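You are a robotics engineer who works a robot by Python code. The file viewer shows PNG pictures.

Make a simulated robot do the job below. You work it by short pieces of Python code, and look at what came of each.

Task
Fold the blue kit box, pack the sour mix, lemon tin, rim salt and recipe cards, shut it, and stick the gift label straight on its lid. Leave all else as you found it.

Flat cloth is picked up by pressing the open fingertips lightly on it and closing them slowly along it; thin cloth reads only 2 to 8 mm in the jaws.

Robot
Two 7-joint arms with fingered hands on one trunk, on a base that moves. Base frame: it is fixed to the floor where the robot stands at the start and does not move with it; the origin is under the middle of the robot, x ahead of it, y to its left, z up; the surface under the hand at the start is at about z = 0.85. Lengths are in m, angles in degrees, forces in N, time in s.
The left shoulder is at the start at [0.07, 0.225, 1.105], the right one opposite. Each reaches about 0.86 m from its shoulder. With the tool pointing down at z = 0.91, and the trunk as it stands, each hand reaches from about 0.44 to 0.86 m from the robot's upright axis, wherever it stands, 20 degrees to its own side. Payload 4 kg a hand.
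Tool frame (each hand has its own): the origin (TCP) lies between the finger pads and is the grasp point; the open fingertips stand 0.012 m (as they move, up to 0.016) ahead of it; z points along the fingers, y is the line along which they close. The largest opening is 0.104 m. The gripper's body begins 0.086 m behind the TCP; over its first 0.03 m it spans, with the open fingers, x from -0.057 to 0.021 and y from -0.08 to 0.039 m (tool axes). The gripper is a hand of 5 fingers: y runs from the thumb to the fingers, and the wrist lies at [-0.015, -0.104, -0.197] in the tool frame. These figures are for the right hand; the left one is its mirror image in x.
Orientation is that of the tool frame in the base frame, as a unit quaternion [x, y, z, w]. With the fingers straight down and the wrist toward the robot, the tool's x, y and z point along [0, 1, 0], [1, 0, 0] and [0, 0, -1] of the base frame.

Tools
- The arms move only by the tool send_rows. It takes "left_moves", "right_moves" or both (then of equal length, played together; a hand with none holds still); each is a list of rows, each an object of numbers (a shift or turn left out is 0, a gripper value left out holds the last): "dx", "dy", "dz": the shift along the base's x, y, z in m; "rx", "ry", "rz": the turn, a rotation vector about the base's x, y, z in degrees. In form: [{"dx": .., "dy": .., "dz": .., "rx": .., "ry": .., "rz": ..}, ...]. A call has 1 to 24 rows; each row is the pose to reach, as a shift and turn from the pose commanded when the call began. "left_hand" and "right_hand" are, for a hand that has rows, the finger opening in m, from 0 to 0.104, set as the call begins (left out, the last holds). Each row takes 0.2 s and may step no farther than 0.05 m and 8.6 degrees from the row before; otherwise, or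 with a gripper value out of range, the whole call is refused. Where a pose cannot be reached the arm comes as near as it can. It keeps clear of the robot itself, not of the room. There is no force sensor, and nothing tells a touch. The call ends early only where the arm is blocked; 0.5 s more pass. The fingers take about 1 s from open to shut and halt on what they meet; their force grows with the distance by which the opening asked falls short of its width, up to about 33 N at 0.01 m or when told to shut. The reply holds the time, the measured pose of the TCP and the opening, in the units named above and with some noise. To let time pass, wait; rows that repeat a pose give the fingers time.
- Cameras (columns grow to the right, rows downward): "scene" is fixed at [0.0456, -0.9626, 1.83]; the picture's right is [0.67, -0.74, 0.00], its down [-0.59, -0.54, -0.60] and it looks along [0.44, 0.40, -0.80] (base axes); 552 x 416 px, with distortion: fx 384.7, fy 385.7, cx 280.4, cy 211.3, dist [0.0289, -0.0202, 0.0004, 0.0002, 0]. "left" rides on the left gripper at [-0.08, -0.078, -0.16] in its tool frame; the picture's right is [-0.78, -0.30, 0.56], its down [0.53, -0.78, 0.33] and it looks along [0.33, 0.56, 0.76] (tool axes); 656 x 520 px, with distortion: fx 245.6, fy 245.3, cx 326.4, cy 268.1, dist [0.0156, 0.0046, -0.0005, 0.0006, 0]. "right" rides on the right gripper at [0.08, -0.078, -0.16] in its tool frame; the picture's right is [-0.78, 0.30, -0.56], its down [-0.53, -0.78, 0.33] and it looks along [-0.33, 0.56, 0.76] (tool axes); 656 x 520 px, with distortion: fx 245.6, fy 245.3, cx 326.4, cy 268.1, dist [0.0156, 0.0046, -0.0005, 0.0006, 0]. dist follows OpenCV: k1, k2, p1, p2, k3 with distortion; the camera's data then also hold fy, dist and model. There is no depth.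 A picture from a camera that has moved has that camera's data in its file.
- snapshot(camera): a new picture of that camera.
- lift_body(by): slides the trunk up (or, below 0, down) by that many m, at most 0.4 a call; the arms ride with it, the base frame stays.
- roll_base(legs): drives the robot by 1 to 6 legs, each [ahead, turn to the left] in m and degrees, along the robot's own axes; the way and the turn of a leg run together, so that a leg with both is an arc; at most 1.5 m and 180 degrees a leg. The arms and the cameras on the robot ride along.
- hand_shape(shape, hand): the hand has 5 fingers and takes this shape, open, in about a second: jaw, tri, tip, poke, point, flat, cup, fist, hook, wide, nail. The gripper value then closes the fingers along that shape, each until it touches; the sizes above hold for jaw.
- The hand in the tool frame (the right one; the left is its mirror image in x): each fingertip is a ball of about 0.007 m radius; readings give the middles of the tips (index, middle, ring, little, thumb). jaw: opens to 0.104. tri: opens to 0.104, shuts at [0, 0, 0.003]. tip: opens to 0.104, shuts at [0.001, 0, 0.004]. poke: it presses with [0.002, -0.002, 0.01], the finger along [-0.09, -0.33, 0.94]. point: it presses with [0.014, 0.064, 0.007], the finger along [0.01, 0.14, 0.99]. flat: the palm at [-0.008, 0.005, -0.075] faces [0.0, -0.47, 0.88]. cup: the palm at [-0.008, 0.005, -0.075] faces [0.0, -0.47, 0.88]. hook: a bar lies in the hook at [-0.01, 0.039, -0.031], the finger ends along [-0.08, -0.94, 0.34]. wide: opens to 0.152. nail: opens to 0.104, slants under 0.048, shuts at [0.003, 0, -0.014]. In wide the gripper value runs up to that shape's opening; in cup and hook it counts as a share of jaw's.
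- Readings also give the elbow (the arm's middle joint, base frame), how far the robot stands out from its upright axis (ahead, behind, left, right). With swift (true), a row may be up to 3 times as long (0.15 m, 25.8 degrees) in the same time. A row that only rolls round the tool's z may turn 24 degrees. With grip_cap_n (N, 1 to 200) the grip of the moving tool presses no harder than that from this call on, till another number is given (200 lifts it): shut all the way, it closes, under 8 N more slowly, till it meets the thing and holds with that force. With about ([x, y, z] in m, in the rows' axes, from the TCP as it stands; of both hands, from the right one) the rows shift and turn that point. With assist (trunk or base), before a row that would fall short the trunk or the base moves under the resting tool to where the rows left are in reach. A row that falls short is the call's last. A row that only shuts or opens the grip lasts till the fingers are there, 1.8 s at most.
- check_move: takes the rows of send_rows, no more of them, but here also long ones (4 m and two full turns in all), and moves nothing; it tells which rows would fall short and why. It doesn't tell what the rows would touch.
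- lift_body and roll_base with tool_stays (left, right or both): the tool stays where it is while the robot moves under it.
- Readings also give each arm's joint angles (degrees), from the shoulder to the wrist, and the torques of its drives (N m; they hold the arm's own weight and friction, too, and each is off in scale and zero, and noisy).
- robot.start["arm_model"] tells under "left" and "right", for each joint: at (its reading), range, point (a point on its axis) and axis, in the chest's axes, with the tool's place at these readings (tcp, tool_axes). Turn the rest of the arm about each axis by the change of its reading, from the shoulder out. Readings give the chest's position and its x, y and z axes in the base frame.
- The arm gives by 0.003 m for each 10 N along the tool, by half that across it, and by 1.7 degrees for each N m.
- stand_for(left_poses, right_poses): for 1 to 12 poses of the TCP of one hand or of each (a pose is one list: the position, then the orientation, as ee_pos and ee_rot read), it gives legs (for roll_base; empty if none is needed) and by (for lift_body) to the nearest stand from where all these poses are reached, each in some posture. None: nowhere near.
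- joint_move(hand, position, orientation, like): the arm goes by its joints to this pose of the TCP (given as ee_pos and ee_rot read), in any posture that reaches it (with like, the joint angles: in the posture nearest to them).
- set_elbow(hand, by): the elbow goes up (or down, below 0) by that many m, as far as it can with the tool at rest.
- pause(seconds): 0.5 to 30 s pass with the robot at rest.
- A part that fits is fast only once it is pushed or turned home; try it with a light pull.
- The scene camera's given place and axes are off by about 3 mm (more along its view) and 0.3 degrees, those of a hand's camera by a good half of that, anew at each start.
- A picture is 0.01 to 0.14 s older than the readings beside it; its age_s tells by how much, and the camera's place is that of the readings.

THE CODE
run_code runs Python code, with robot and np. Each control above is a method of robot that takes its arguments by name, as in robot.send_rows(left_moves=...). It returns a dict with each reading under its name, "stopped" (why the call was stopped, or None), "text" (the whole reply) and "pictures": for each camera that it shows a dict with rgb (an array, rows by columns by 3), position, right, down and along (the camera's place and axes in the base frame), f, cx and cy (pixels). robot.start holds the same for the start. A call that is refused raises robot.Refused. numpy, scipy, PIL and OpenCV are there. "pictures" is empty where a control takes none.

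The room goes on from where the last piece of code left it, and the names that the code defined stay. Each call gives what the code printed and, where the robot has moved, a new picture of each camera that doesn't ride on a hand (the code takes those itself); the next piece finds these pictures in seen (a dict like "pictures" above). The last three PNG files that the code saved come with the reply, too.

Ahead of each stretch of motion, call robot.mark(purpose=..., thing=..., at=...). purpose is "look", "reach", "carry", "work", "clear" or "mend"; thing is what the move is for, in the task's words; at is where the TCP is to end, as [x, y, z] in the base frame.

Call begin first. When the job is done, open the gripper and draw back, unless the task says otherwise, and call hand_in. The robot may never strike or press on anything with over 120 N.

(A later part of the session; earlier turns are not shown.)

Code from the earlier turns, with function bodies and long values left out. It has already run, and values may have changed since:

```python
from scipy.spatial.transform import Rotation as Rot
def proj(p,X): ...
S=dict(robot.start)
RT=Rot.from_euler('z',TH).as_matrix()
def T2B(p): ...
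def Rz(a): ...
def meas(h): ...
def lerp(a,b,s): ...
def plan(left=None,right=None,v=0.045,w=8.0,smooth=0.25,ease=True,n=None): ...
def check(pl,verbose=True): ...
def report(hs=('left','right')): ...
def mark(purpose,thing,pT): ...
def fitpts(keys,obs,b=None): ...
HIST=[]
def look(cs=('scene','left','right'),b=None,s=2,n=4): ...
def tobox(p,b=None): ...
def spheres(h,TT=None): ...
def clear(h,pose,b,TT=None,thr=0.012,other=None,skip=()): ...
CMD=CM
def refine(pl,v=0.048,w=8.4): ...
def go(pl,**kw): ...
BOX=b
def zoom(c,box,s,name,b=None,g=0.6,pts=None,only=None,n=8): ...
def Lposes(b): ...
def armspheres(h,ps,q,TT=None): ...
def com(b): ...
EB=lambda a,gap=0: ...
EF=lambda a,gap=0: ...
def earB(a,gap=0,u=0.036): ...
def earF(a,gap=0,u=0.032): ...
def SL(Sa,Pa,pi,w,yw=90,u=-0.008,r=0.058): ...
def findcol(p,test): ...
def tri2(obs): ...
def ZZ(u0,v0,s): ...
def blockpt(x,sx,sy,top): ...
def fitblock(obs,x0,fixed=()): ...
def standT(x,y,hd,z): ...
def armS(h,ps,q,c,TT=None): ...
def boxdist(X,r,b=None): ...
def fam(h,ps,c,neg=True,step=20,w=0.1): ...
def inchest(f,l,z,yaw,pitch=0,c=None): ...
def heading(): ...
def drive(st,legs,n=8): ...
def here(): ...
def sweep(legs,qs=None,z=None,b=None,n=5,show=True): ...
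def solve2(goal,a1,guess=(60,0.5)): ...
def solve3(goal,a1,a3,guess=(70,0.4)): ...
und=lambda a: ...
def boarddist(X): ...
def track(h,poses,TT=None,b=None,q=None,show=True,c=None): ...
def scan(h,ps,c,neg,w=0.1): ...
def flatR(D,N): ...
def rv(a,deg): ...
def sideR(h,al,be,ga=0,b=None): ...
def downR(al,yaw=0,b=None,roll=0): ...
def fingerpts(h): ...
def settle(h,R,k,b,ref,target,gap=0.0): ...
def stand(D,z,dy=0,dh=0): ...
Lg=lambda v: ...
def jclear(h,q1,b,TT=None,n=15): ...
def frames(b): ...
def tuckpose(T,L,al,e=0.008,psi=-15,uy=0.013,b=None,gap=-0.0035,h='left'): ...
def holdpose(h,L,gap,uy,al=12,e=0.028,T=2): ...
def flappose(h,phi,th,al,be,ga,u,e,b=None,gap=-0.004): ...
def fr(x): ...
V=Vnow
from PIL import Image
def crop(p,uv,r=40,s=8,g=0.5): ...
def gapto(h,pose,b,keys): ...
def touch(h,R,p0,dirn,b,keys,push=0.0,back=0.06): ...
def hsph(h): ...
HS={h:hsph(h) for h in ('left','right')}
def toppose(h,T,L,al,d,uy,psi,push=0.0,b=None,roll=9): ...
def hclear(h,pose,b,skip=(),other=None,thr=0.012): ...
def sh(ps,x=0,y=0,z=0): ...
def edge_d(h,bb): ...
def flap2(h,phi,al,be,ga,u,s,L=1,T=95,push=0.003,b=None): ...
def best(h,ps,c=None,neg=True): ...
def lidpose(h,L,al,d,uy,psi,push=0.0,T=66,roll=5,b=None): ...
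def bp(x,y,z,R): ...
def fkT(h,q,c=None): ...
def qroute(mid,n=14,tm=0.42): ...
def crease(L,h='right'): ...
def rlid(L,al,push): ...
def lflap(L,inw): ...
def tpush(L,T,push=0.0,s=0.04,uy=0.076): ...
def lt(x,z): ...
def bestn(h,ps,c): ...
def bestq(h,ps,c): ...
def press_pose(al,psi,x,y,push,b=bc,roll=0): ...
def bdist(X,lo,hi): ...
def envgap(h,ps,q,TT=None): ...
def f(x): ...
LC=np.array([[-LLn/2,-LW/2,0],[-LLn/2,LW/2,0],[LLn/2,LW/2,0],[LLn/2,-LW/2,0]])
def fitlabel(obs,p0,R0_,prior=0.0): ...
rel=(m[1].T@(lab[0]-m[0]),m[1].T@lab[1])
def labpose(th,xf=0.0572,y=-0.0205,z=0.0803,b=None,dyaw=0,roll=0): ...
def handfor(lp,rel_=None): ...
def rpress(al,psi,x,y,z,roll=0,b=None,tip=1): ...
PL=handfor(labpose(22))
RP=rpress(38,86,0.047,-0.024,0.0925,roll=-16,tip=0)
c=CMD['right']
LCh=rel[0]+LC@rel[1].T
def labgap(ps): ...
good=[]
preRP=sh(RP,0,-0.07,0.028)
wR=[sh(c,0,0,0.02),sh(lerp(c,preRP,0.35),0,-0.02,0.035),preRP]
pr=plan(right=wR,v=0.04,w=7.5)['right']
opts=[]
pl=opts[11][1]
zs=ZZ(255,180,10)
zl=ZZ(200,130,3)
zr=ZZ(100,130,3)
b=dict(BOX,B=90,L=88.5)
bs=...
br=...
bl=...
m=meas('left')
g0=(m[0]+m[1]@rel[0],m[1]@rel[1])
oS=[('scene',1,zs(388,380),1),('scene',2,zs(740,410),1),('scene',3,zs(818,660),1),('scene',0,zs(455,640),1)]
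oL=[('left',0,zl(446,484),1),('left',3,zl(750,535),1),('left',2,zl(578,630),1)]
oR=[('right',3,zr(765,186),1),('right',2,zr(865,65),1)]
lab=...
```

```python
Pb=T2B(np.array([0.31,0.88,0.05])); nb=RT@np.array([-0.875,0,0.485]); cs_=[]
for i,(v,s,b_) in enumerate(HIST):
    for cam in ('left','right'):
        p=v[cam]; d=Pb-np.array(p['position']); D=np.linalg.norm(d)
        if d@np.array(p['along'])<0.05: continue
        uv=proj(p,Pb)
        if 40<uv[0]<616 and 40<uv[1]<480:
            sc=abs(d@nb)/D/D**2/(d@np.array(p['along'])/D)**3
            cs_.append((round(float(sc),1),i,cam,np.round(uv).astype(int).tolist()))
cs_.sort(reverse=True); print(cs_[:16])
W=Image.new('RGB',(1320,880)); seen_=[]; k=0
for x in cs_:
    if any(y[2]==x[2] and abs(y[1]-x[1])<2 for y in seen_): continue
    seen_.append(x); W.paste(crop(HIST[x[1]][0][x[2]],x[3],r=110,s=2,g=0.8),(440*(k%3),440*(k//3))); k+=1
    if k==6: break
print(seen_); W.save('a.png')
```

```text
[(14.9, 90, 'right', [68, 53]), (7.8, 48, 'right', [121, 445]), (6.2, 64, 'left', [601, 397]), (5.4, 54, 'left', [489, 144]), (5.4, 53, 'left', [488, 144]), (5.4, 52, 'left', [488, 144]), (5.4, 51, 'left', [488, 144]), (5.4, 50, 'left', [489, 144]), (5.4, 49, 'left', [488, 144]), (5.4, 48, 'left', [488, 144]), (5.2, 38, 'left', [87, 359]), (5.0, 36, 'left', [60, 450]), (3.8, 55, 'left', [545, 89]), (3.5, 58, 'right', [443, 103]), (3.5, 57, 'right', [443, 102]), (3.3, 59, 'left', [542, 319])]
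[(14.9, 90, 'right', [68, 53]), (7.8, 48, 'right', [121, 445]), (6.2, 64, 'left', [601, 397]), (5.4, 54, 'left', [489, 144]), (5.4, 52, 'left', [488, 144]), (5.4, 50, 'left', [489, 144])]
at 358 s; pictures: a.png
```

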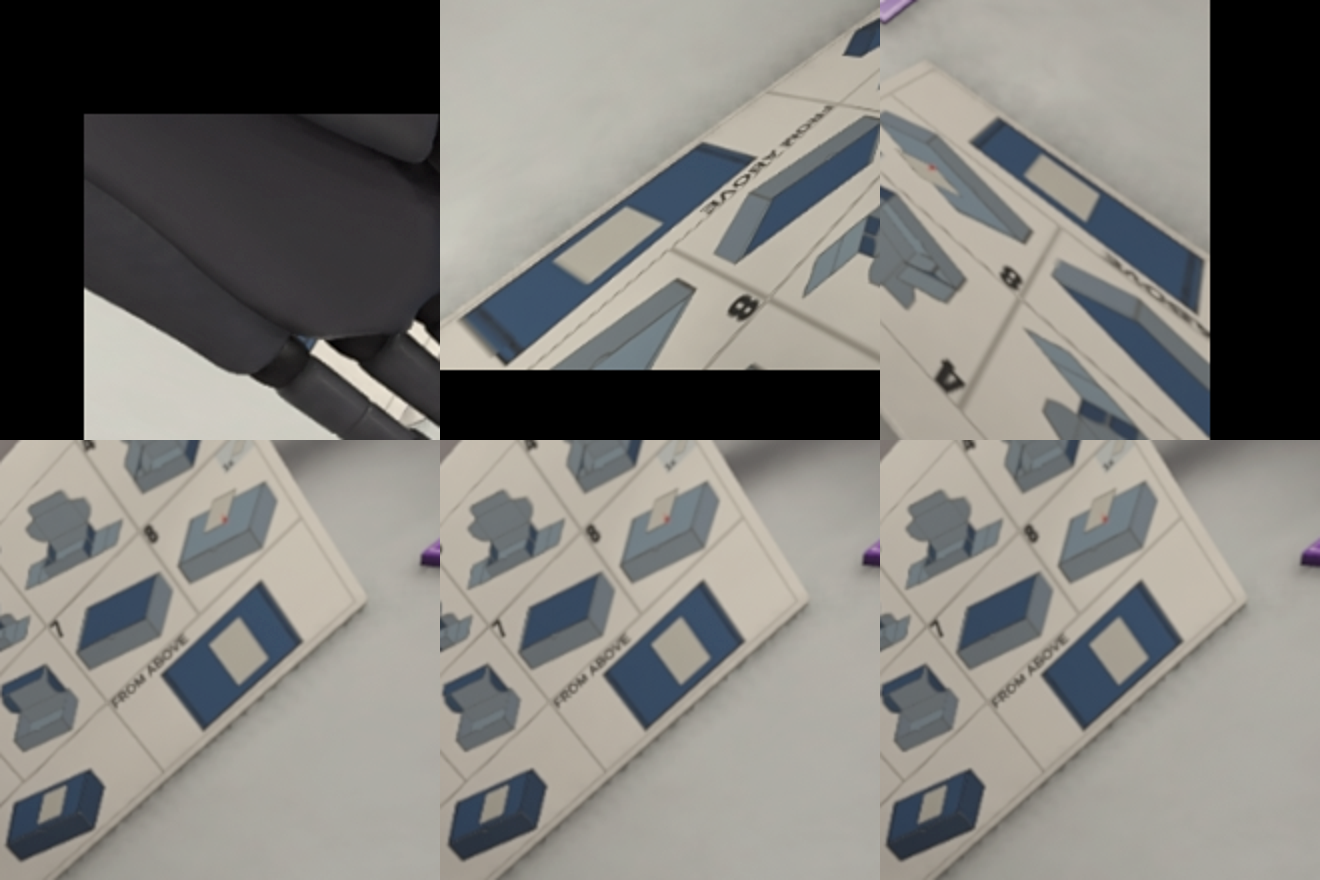

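```python
import cv2
p=HIST[54][0]['left']; z2=ZZ(489-110,144-110,2)
src=np.array([z2(160,675-440),z2(263,580-440),z2(303,641-440),z2(204,731-440)],np.float32)  # TL,TR,BR,BL
sc=4000; Wd,Hd=0.2535*sc,0.166*sc; o=120
dst=np.array([[o,o],[o+Wd,o],[o+Wd,o+Hd],[o,o+Hd]],np.float32)
Hm=cv2.getPerspectiveTransform(src,dst)
im=np.mean([np.asarray(HIST[i][0]['left']['rgb'],np.float32) for i in (52,53,54)],0)
out=cv2.warpPerspective(np.asarray(p['rgb']).astype(np.uint8),Hm,(int(Wd+2*o),int(Hd+2*o)),flags=cv2.INTER_CUBIC)
Image.fromarray(out).save('a.png')
g=out.astype(float).mean(2); row=g[int(o+Hd*0.35):int(o+Hd*0.65)].mean(0); col=g[:,int(o+Wd*0.52):int(o+Wd*0.64)].mean(1)
def cross(v):
    t=(v.max()+v.min())/2*0.93; s=np.where(np.diff((v>t).astype(int))!=0)[0]; return s
for v in (row,col):
    s=cross(v); print(s,'box',(s[-1]-s[0])/sc,'label',(s[2]-s[1])/sc,'offset',((s[1]+s[2])-(s[0]+s[-1]))/2/sc)
```

```text
[ 117  541  841 1125] box 0.252 label 0.075 offset 0.0175
[114 217 684 790] box 0.169 label 0.11675 offset -0.000375
at 358 s; pictures: a.png
```

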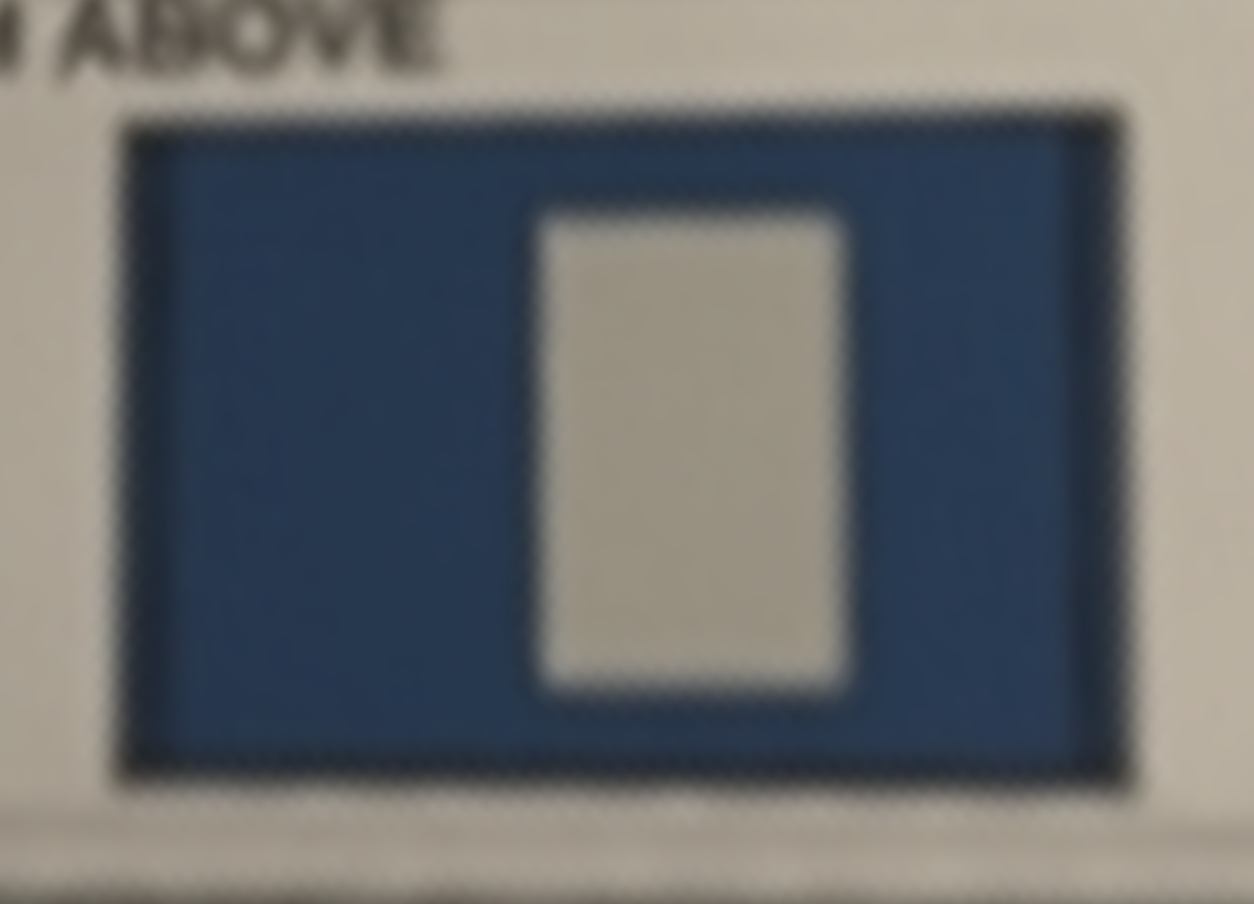

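```python
BL=dict(BOX,x=0.1368,y=0.4855,z=0.003,yaw=-29.4,B=90,L=89); BR=dict(BL,x=0.1338,y=0.484,z=0.002); BOX.update(x=0.1366,y=0.4878,yaw=-29.4,B=90,L=89)
exb,eyb=Rz(-29.4)[:,0],Rz(-29.4)[:,1]
lab=(np.array([0.1265,0.472,0.1252]),Rot.from_euler('ZYX',[-27.5,25.8,6.7],degrees=True).as_matrix())
c0=CMD['left']; rel=(c0[1].T@(lab[0]-c0[0]),c0[1].T@lab[1])
TRI=np.array(S['left_fingertips']); TRIo=TRI.copy(); TRIo[4,1]-=0.007
for th in (22,25,28):
    PL=handfor(labpose(th,xf=0.0562,y=-0.020,z=0.0797,b=BL)); print(th,np.round(tobox(PL[0],BL),4),clear('left',PL,BL,TRIo,0.02))
m=meas('left'); sp=spheres('left',TRI); th_=m[0]+sp[32:40,:3]@m[1].T
zoom('right',(220,0,400,100),7,'right.png',None,g=0.6,pts=th_)
zoom('left',(200,200,400,400),6,'left.png',None,g=0.6,pts=th_)
print(np.round(sp[32:40,:4],3))
```

```text
22 [-0.0386 -0.0218  0.1206] {'F': ('link', 7), 'L': ('link', 6), 'T': ('link', 7)}
25 [-0.0363 -0.0218  0.1255] {'F': ('link', 15), 'L': ('link', 12), 'T': ('link', 13)}
28 [-0.0338 -0.0218  0.1303] {'L': ('link', 18), 'T': ('link', 20)}
[[-0.006 -0.022 -0.092  0.017]
 [-0.005 -0.025 -0.078  0.017]
 [-0.004 -0.026 -0.064  0.017]
 [-0.004 -0.025 -0.051  0.017]
 [-0.003 -0.024 -0.037  0.011]
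 [-0.002 -0.02  -0.024  0.011]
 [-0.001 -0.016 -0.011  0.011]
 [-0.001 -0.009  0.002  0.007]]
at 358 s; pictures: right.png, left.png
```

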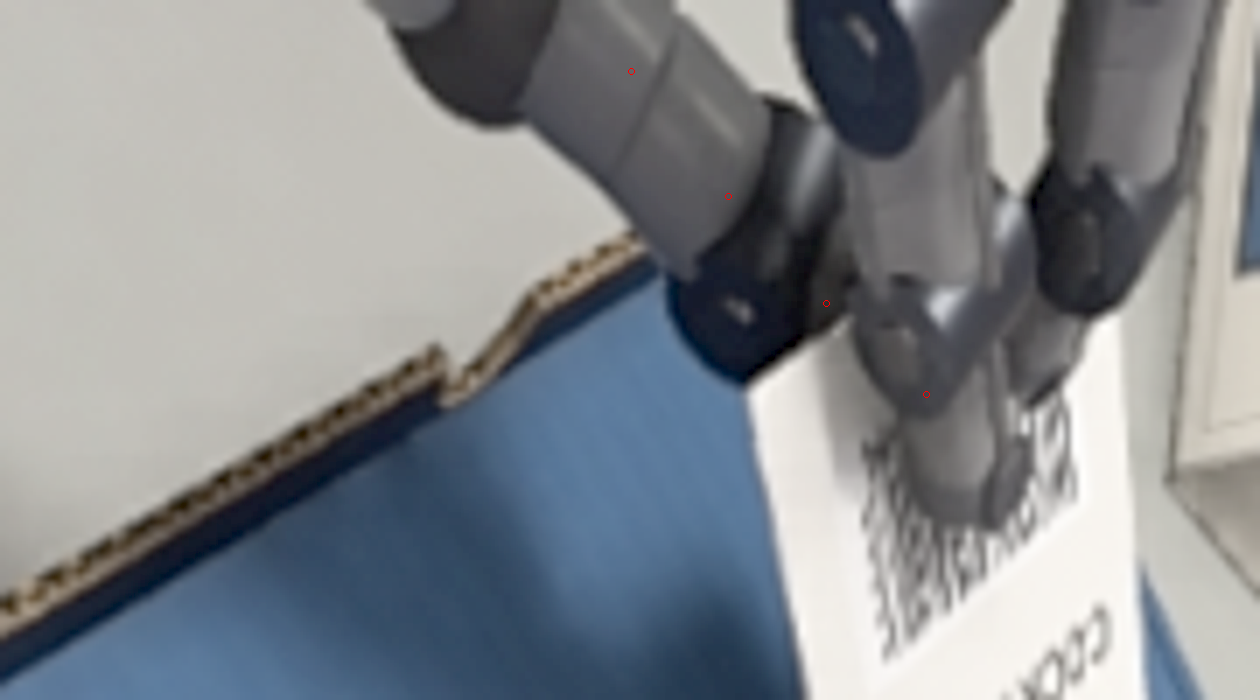

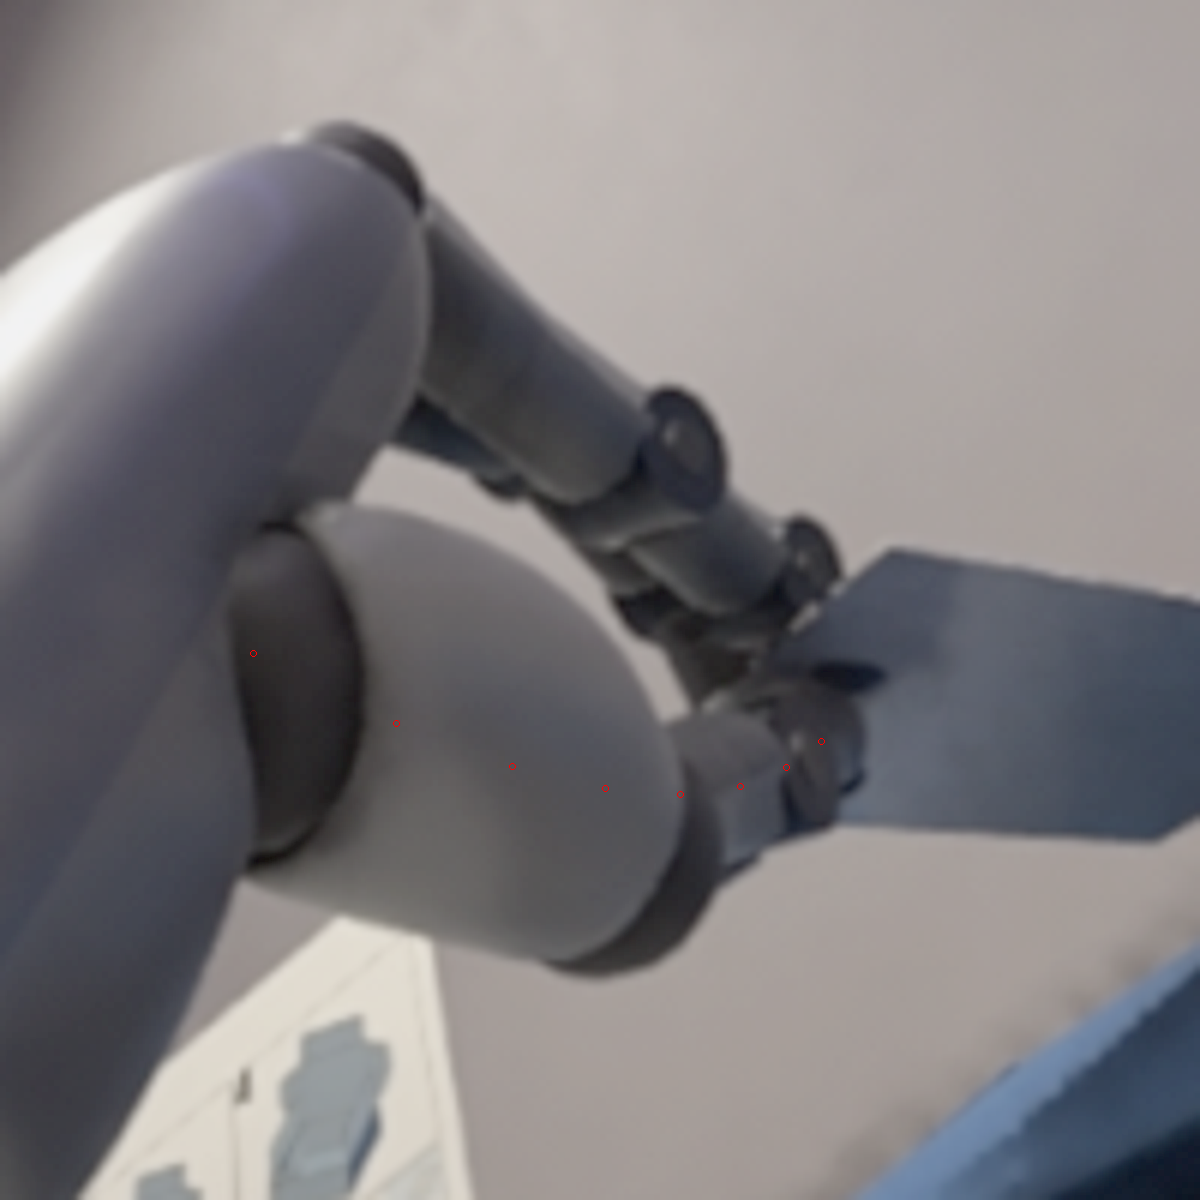

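```python
import inspect
look()
report()
zoom('scene',(255,180,385,310),7,'a.png')
zoom('right',(60,0,460,330),2,'b.png')
zoom('left',(200,130,656,520),2,'c.png')
```

```text
left T [0.0881 0.489  0.1483] err mm [-0.7 -0.2  0.7] ang 0.2 w 0.0001 q [-8.0, 9.6, -51.2, 94.3, 62.4, 62.5, -79.2] tq [2.45, -2.05, -0.81, 5.93, -0.62, 0.41, -0.02]
right T [0.1112 0.2833 0.1178] err mm [2.9 0.2 0.4] ang 0.3 w 0.0959 q [59.9, 46.7, -79.5, 100.1, 71.7, -53.7, -34.8] tq [13.09, 1.91, 7.2, 2.89, 0.18, 0.59, 0.0]
at 358 s; pictures: a.png, b.png, c.png
```

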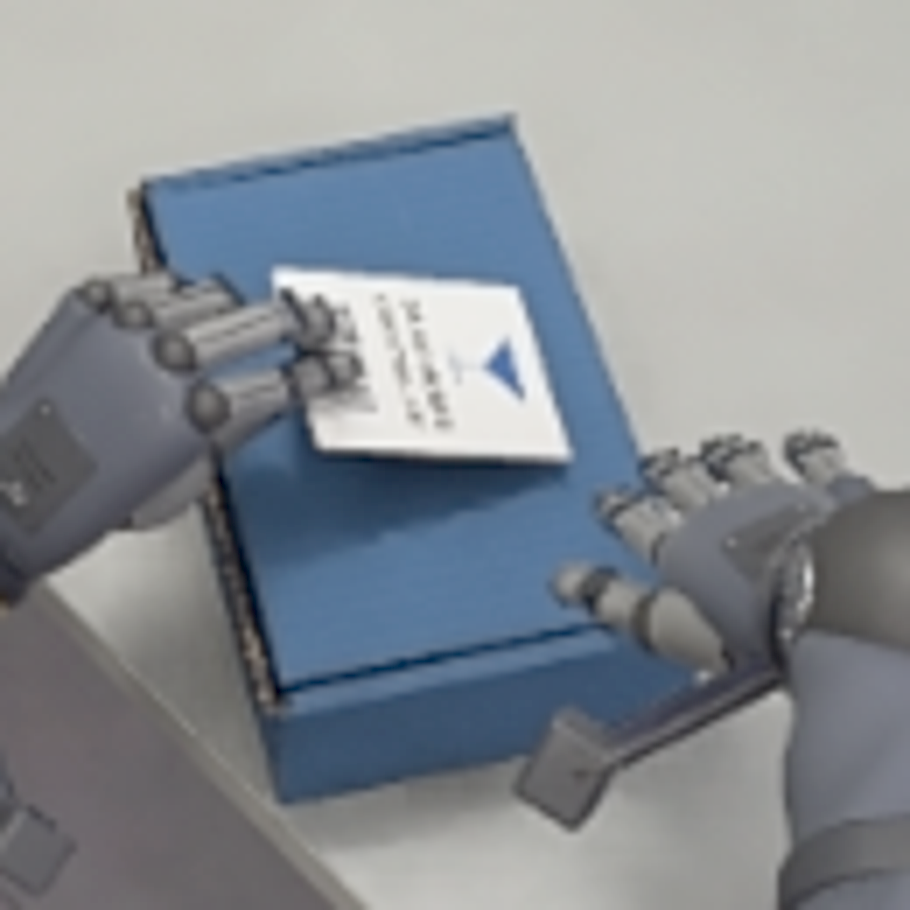

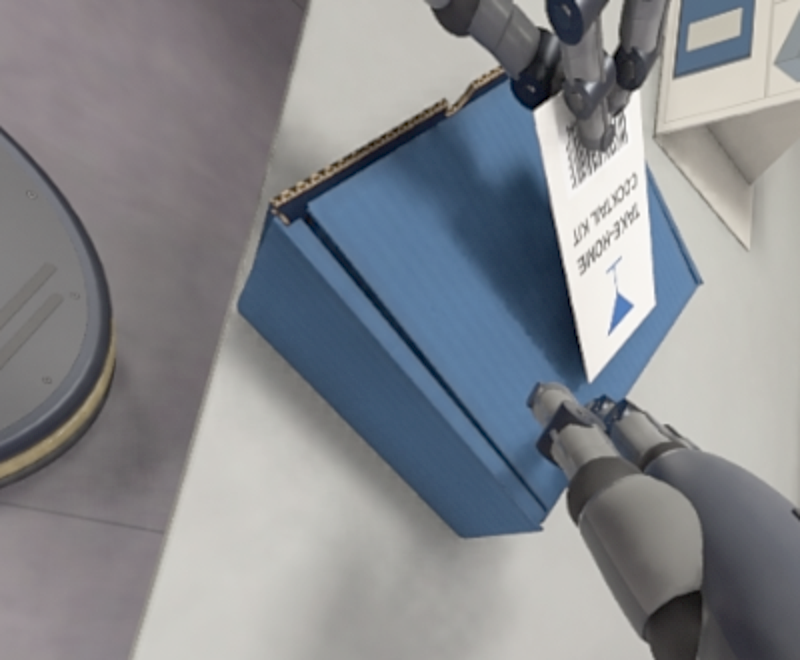

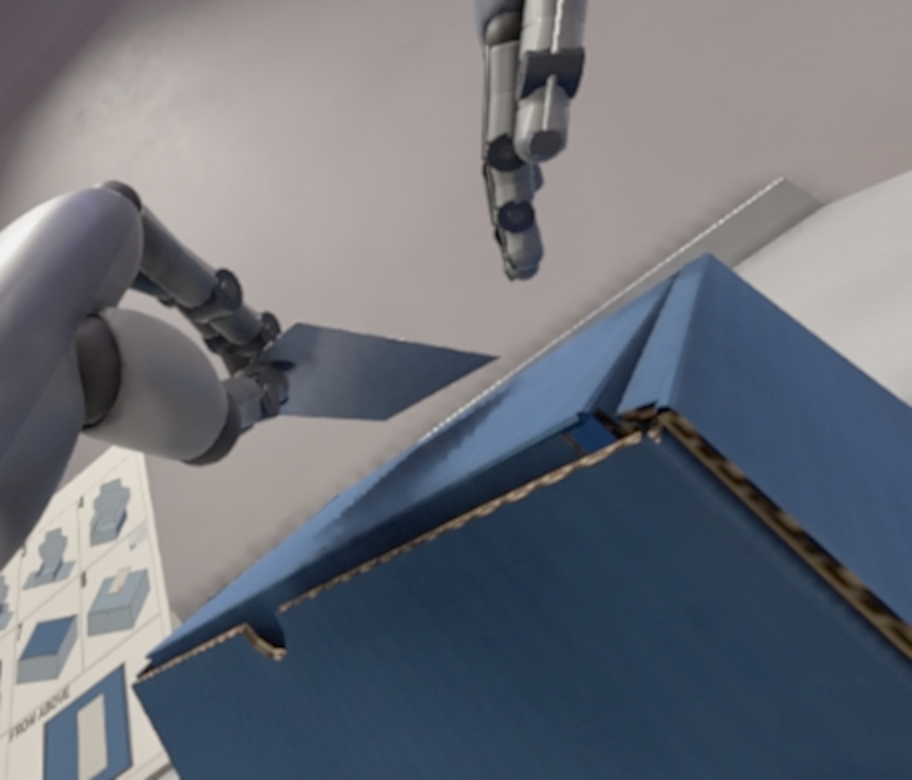

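```python
print(BL); print(BR); print(rel); print(LC)
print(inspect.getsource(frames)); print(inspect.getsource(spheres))
for th in (20,22,23,24,25):
    PL=handfor(labpose(th,xf=0.0562,y=-0.020,z=0.0797,b=BL))
    print(th,np.round(PL[0],4),clear('left',PL,BL,TRI(0.0) if callable(TRI) else None,0.03) )
print(type(TRI))
zoom('scene',(150,30,330,200),5,'a.png')
zoom('left',(190,340,300,520),6,'c.png')
```

```text
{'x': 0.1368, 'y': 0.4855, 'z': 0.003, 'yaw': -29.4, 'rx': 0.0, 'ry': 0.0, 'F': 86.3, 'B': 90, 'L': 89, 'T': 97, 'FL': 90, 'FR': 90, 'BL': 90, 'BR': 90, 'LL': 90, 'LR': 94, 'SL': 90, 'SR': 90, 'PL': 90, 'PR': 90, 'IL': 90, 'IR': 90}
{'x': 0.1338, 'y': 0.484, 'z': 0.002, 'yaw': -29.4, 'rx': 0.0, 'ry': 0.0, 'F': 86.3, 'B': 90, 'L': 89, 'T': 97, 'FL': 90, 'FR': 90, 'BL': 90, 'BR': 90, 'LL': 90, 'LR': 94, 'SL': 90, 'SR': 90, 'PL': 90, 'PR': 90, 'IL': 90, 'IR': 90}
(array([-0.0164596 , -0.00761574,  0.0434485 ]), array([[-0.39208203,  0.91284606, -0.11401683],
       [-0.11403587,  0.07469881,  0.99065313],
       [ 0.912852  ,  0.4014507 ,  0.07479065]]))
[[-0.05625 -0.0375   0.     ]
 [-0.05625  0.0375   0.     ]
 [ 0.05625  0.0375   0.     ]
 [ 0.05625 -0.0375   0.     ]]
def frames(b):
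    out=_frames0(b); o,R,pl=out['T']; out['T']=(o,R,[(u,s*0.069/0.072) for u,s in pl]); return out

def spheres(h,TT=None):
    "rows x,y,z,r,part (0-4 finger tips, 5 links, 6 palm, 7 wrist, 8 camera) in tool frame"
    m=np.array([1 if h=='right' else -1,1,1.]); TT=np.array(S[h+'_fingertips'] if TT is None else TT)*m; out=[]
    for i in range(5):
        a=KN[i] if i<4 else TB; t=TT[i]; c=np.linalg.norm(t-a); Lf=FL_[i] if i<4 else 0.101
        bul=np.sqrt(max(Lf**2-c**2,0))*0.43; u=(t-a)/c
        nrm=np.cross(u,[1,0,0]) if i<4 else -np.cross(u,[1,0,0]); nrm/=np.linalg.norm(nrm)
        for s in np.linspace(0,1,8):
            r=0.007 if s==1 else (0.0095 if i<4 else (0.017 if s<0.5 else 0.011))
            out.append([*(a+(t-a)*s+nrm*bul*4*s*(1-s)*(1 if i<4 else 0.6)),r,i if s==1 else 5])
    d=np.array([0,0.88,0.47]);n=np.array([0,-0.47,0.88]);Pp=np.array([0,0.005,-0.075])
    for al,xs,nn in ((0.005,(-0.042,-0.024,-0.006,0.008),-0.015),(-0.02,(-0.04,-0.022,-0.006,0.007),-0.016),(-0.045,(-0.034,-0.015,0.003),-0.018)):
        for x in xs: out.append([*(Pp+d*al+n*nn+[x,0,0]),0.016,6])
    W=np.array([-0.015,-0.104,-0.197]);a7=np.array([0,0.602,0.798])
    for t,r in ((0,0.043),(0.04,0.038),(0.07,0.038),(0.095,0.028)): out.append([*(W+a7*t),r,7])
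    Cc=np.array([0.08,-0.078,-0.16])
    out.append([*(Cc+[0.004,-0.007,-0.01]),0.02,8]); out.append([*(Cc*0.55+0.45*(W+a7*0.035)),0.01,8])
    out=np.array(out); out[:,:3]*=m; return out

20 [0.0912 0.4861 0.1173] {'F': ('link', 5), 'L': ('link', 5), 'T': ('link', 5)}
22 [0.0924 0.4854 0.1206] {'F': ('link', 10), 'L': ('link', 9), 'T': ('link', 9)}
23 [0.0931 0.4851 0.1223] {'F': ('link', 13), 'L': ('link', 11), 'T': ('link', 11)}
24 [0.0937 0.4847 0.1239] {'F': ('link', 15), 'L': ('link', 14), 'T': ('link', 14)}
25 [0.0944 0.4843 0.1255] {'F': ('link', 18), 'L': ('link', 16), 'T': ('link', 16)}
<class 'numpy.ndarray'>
at 358 s; pictures: a.png, c.png
```

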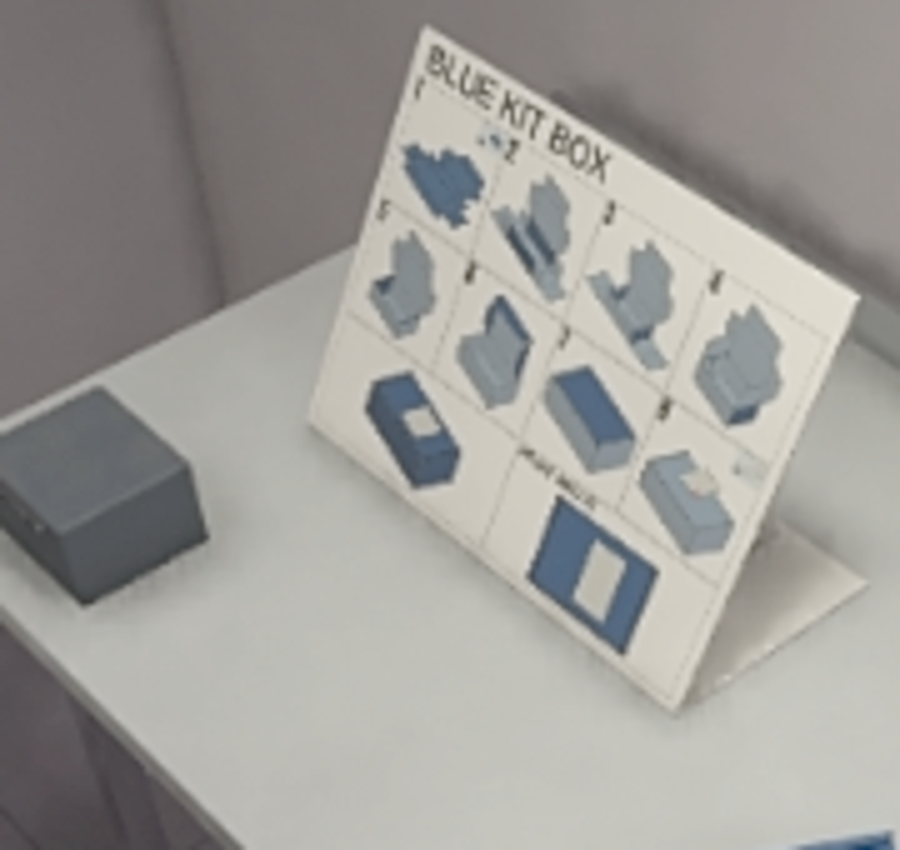

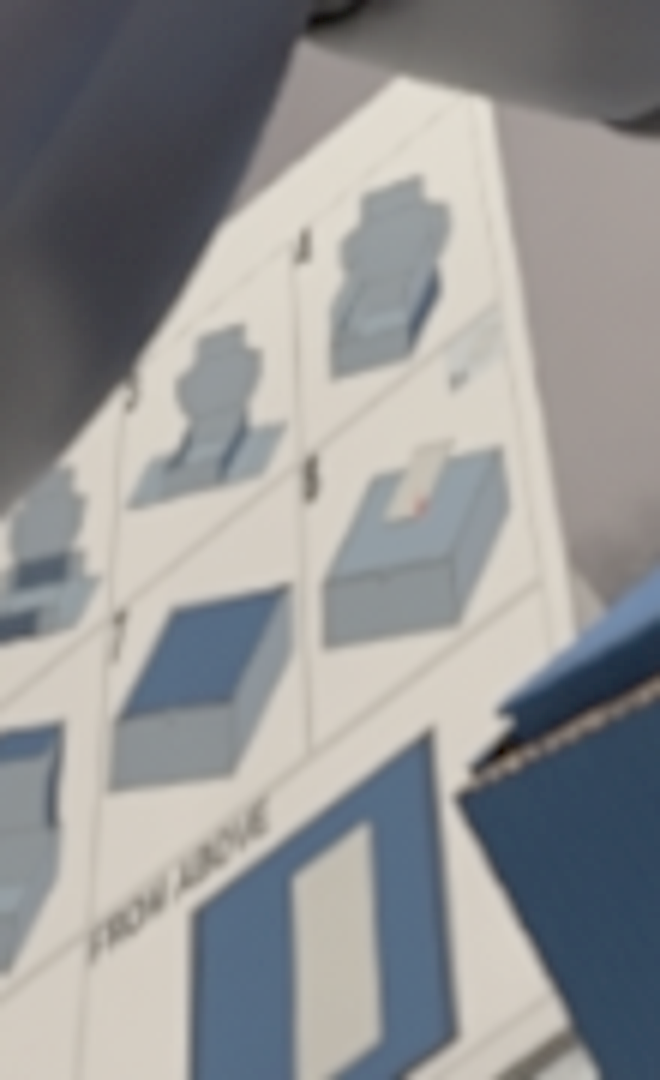

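```python
LP=labpose(23,xf=0.0562,y=-0.020,z=0.0797,b=BL)
PL=handfor(LP)
P3=sh(PL,z=0.004)
pl=plan(left=[P3],v=0.012,w=3)
print(check(pl,False)['text'])
mark('carry','gift label',P3[0])
go(pl)
look(); report()
def labnow(): 
    p,R=CMD['left']; return p+R@rel[0],R@rel[1]
lp=labnow()
pts=[lp[0]+lp[1]@c for c in LC]
for c in ('scene','right','left'): print(c,[np.round(proj(V[c],T2B(q)),1) for q in pts])
zoom('scene',(255,180,385,310),7,'a.png')
zoom('right',(160,0,460,300),3,'b.png')
zoom('left',(280,230,600,450),3,'c.png')
```

```text
every row is in reach
left fingertips at the last pose, as now bent (base frame): [[0.502, -0.638, 0.975], [0.506, -0.621, 0.978], [0.443, -0.591, 0.992], [0.441, -0.58, 0.993], [0.5, -0.628, 0.967]]
left T [0.0935 0.4855 0.1263] err mm [0.4 0.4 0. ] ang 0.1 w 0.0001 q [-6.0, 7.1, -51.7, 86.9, 61.4, 67.7, -69.5] tq [3.97, -2.99, -0.58, 5.5, -0.73, 0.53, -0.03]
left T [0.0935 0.4855 0.1263] err mm [0.4 0.4 0. ] ang 0.1 w 0.0001 q [-6.0, 7.1, -51.7, 86.9, 61.4, 67.7, -69.5] tq [3.97, -2.99, -0.58, 5.5, -0.73, 0.53, -0.03]
right T [0.1109 0.2832 0.1179] err mm [2.6 0.  0.5] ang 0.2 w 0.0959 q [59.8, 46.7, -79.5, 100.1, 71.7, -53.7, -34.8] tq [13.59, 2.39, 7.23, 2.74, 0.19, 0.62, -0.03]
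scene [array([303.3, 247.5]), array([296.2, 224.2]), array([331.3, 226.4]), array([339.6, 248.8])]
right [array([319.1,  81. ]), array([360.3,  48.1]), array([377.6, 165.2]), array([351.1, 202.5])]
left [array([347.2, 292. ]), array([298. , 335.7]), array([391.5, 340.3]), array([449.3, 309. ])]
at 359 s; pictures: scene, a.png, b.png, c.png
```

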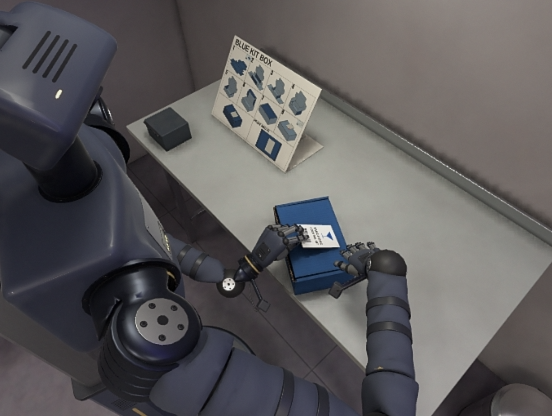

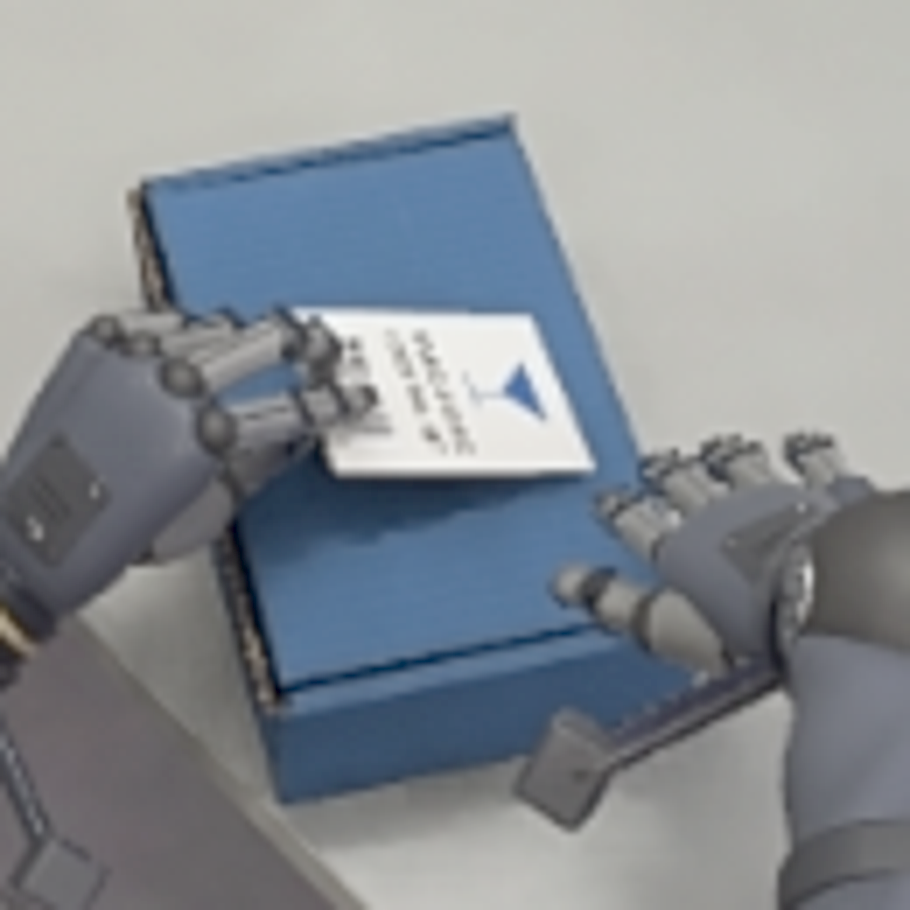

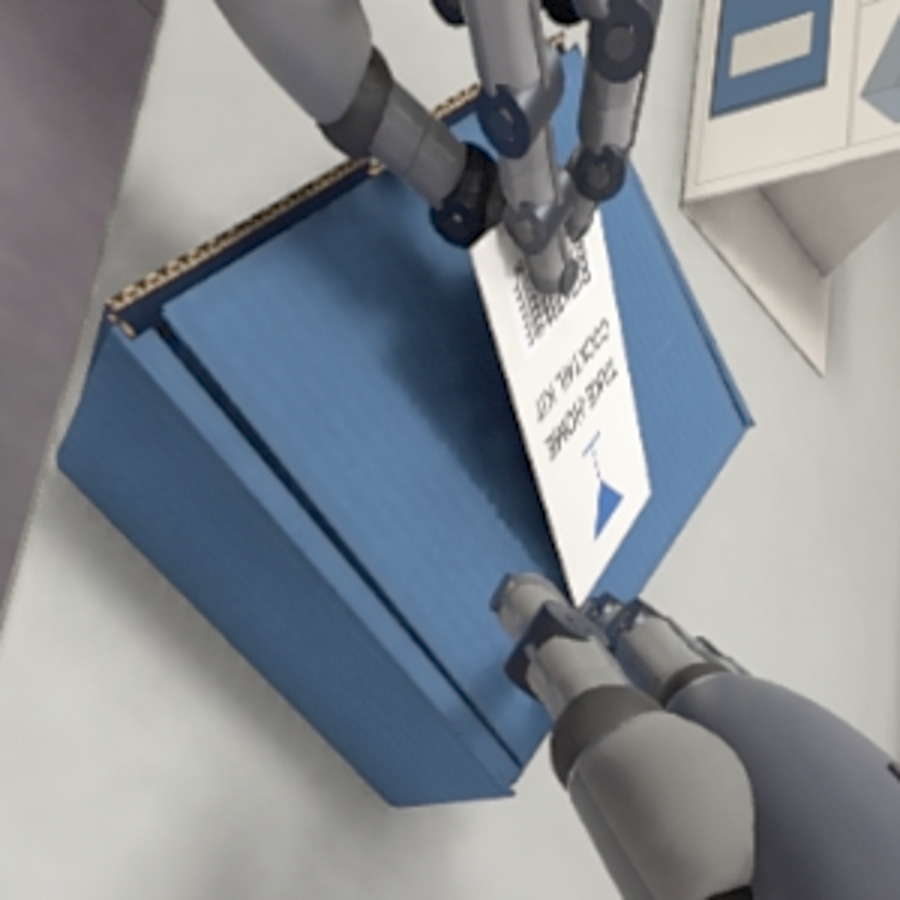

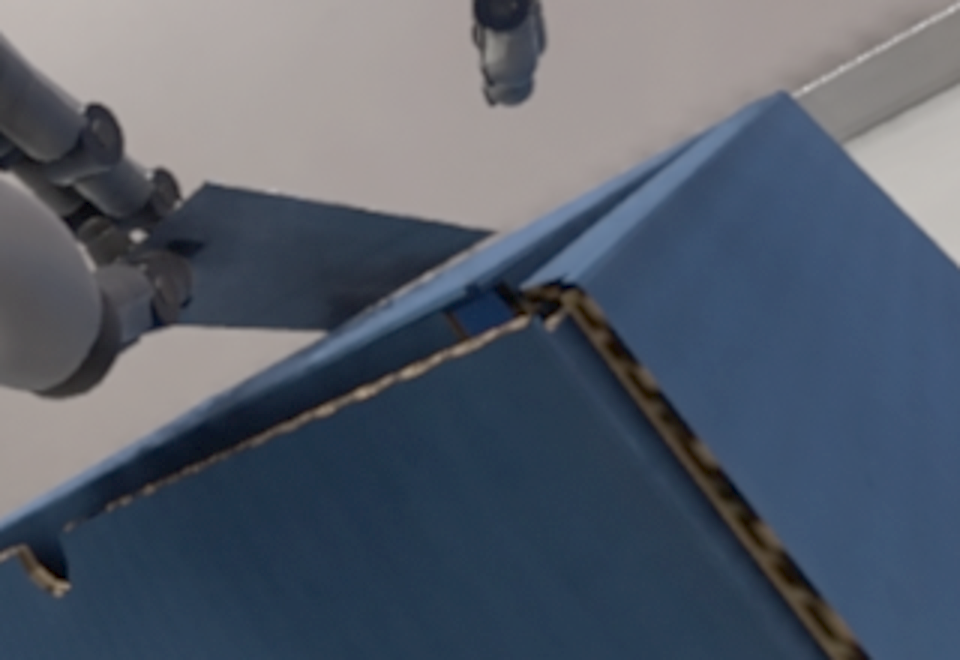

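```python
zs=ZZ(255,180,7); zr=ZZ(160,0,3); zl=ZZ(280,230,3)
obs=[('scene',0,zs(332,473),1),('scene',1,zs(293,309),0.7),('scene',2,zs(529,315),1),('scene',3,zs(596,470),1),
     ('right',0,zr(469,248),1),('right',2,zr(650,492),1),('right',3,zr(578,606),1),
     ('left',0,zl(207,182),1),('left',3,zl(500,232),1)]
p,R=fitlabel(obs,*labnow())
for b in (BL,BR,BOX): print([np.round(tobox(p+R@c,b),4) for c in LC])
zoom('scene',(255,180,385,310),7,'a.png',b=BOX,only=('L','F','SL','SR'))
zoom('right',(160,0,460,300),3,'b.png',b=BR,only=('L','F','SL','SR'))
zoom('left',(200,200,600,520),2,'c.png',b=BL,only=('L','F','SL','SR'))
```

```text
[0.1288 0.4662 0.1058] ypr [-27.6  21.6  -1.5] [ 1.3  1.3 -1.   1.4  0.1  1.8 -0.   1.4  0.9 -0.8  0.8 -0.8  0.9  0.
  0.2  0.5  0.7  0.4]
[array([-0.0481, -0.0599,  0.1274]), array([-0.0513,  0.015 ,  0.1256]), array([0.0533, 0.0184, 0.0841]), array([ 0.0564, -0.0565,  0.086 ])]
[array([-0.0463, -0.0571,  0.1274]), array([-0.0494,  0.0178,  0.1256]), array([0.0551, 0.0212, 0.0841]), array([ 0.0583, -0.0538,  0.086 ])]
[array([-0.0468, -0.0618,  0.1274]), array([-0.05  ,  0.0131,  0.1256]), array([0.0546, 0.0165, 0.0841]), array([ 0.0577, -0.0584,  0.086 ])]
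at 359 s; pictures: a.png, b.png, c.png
```

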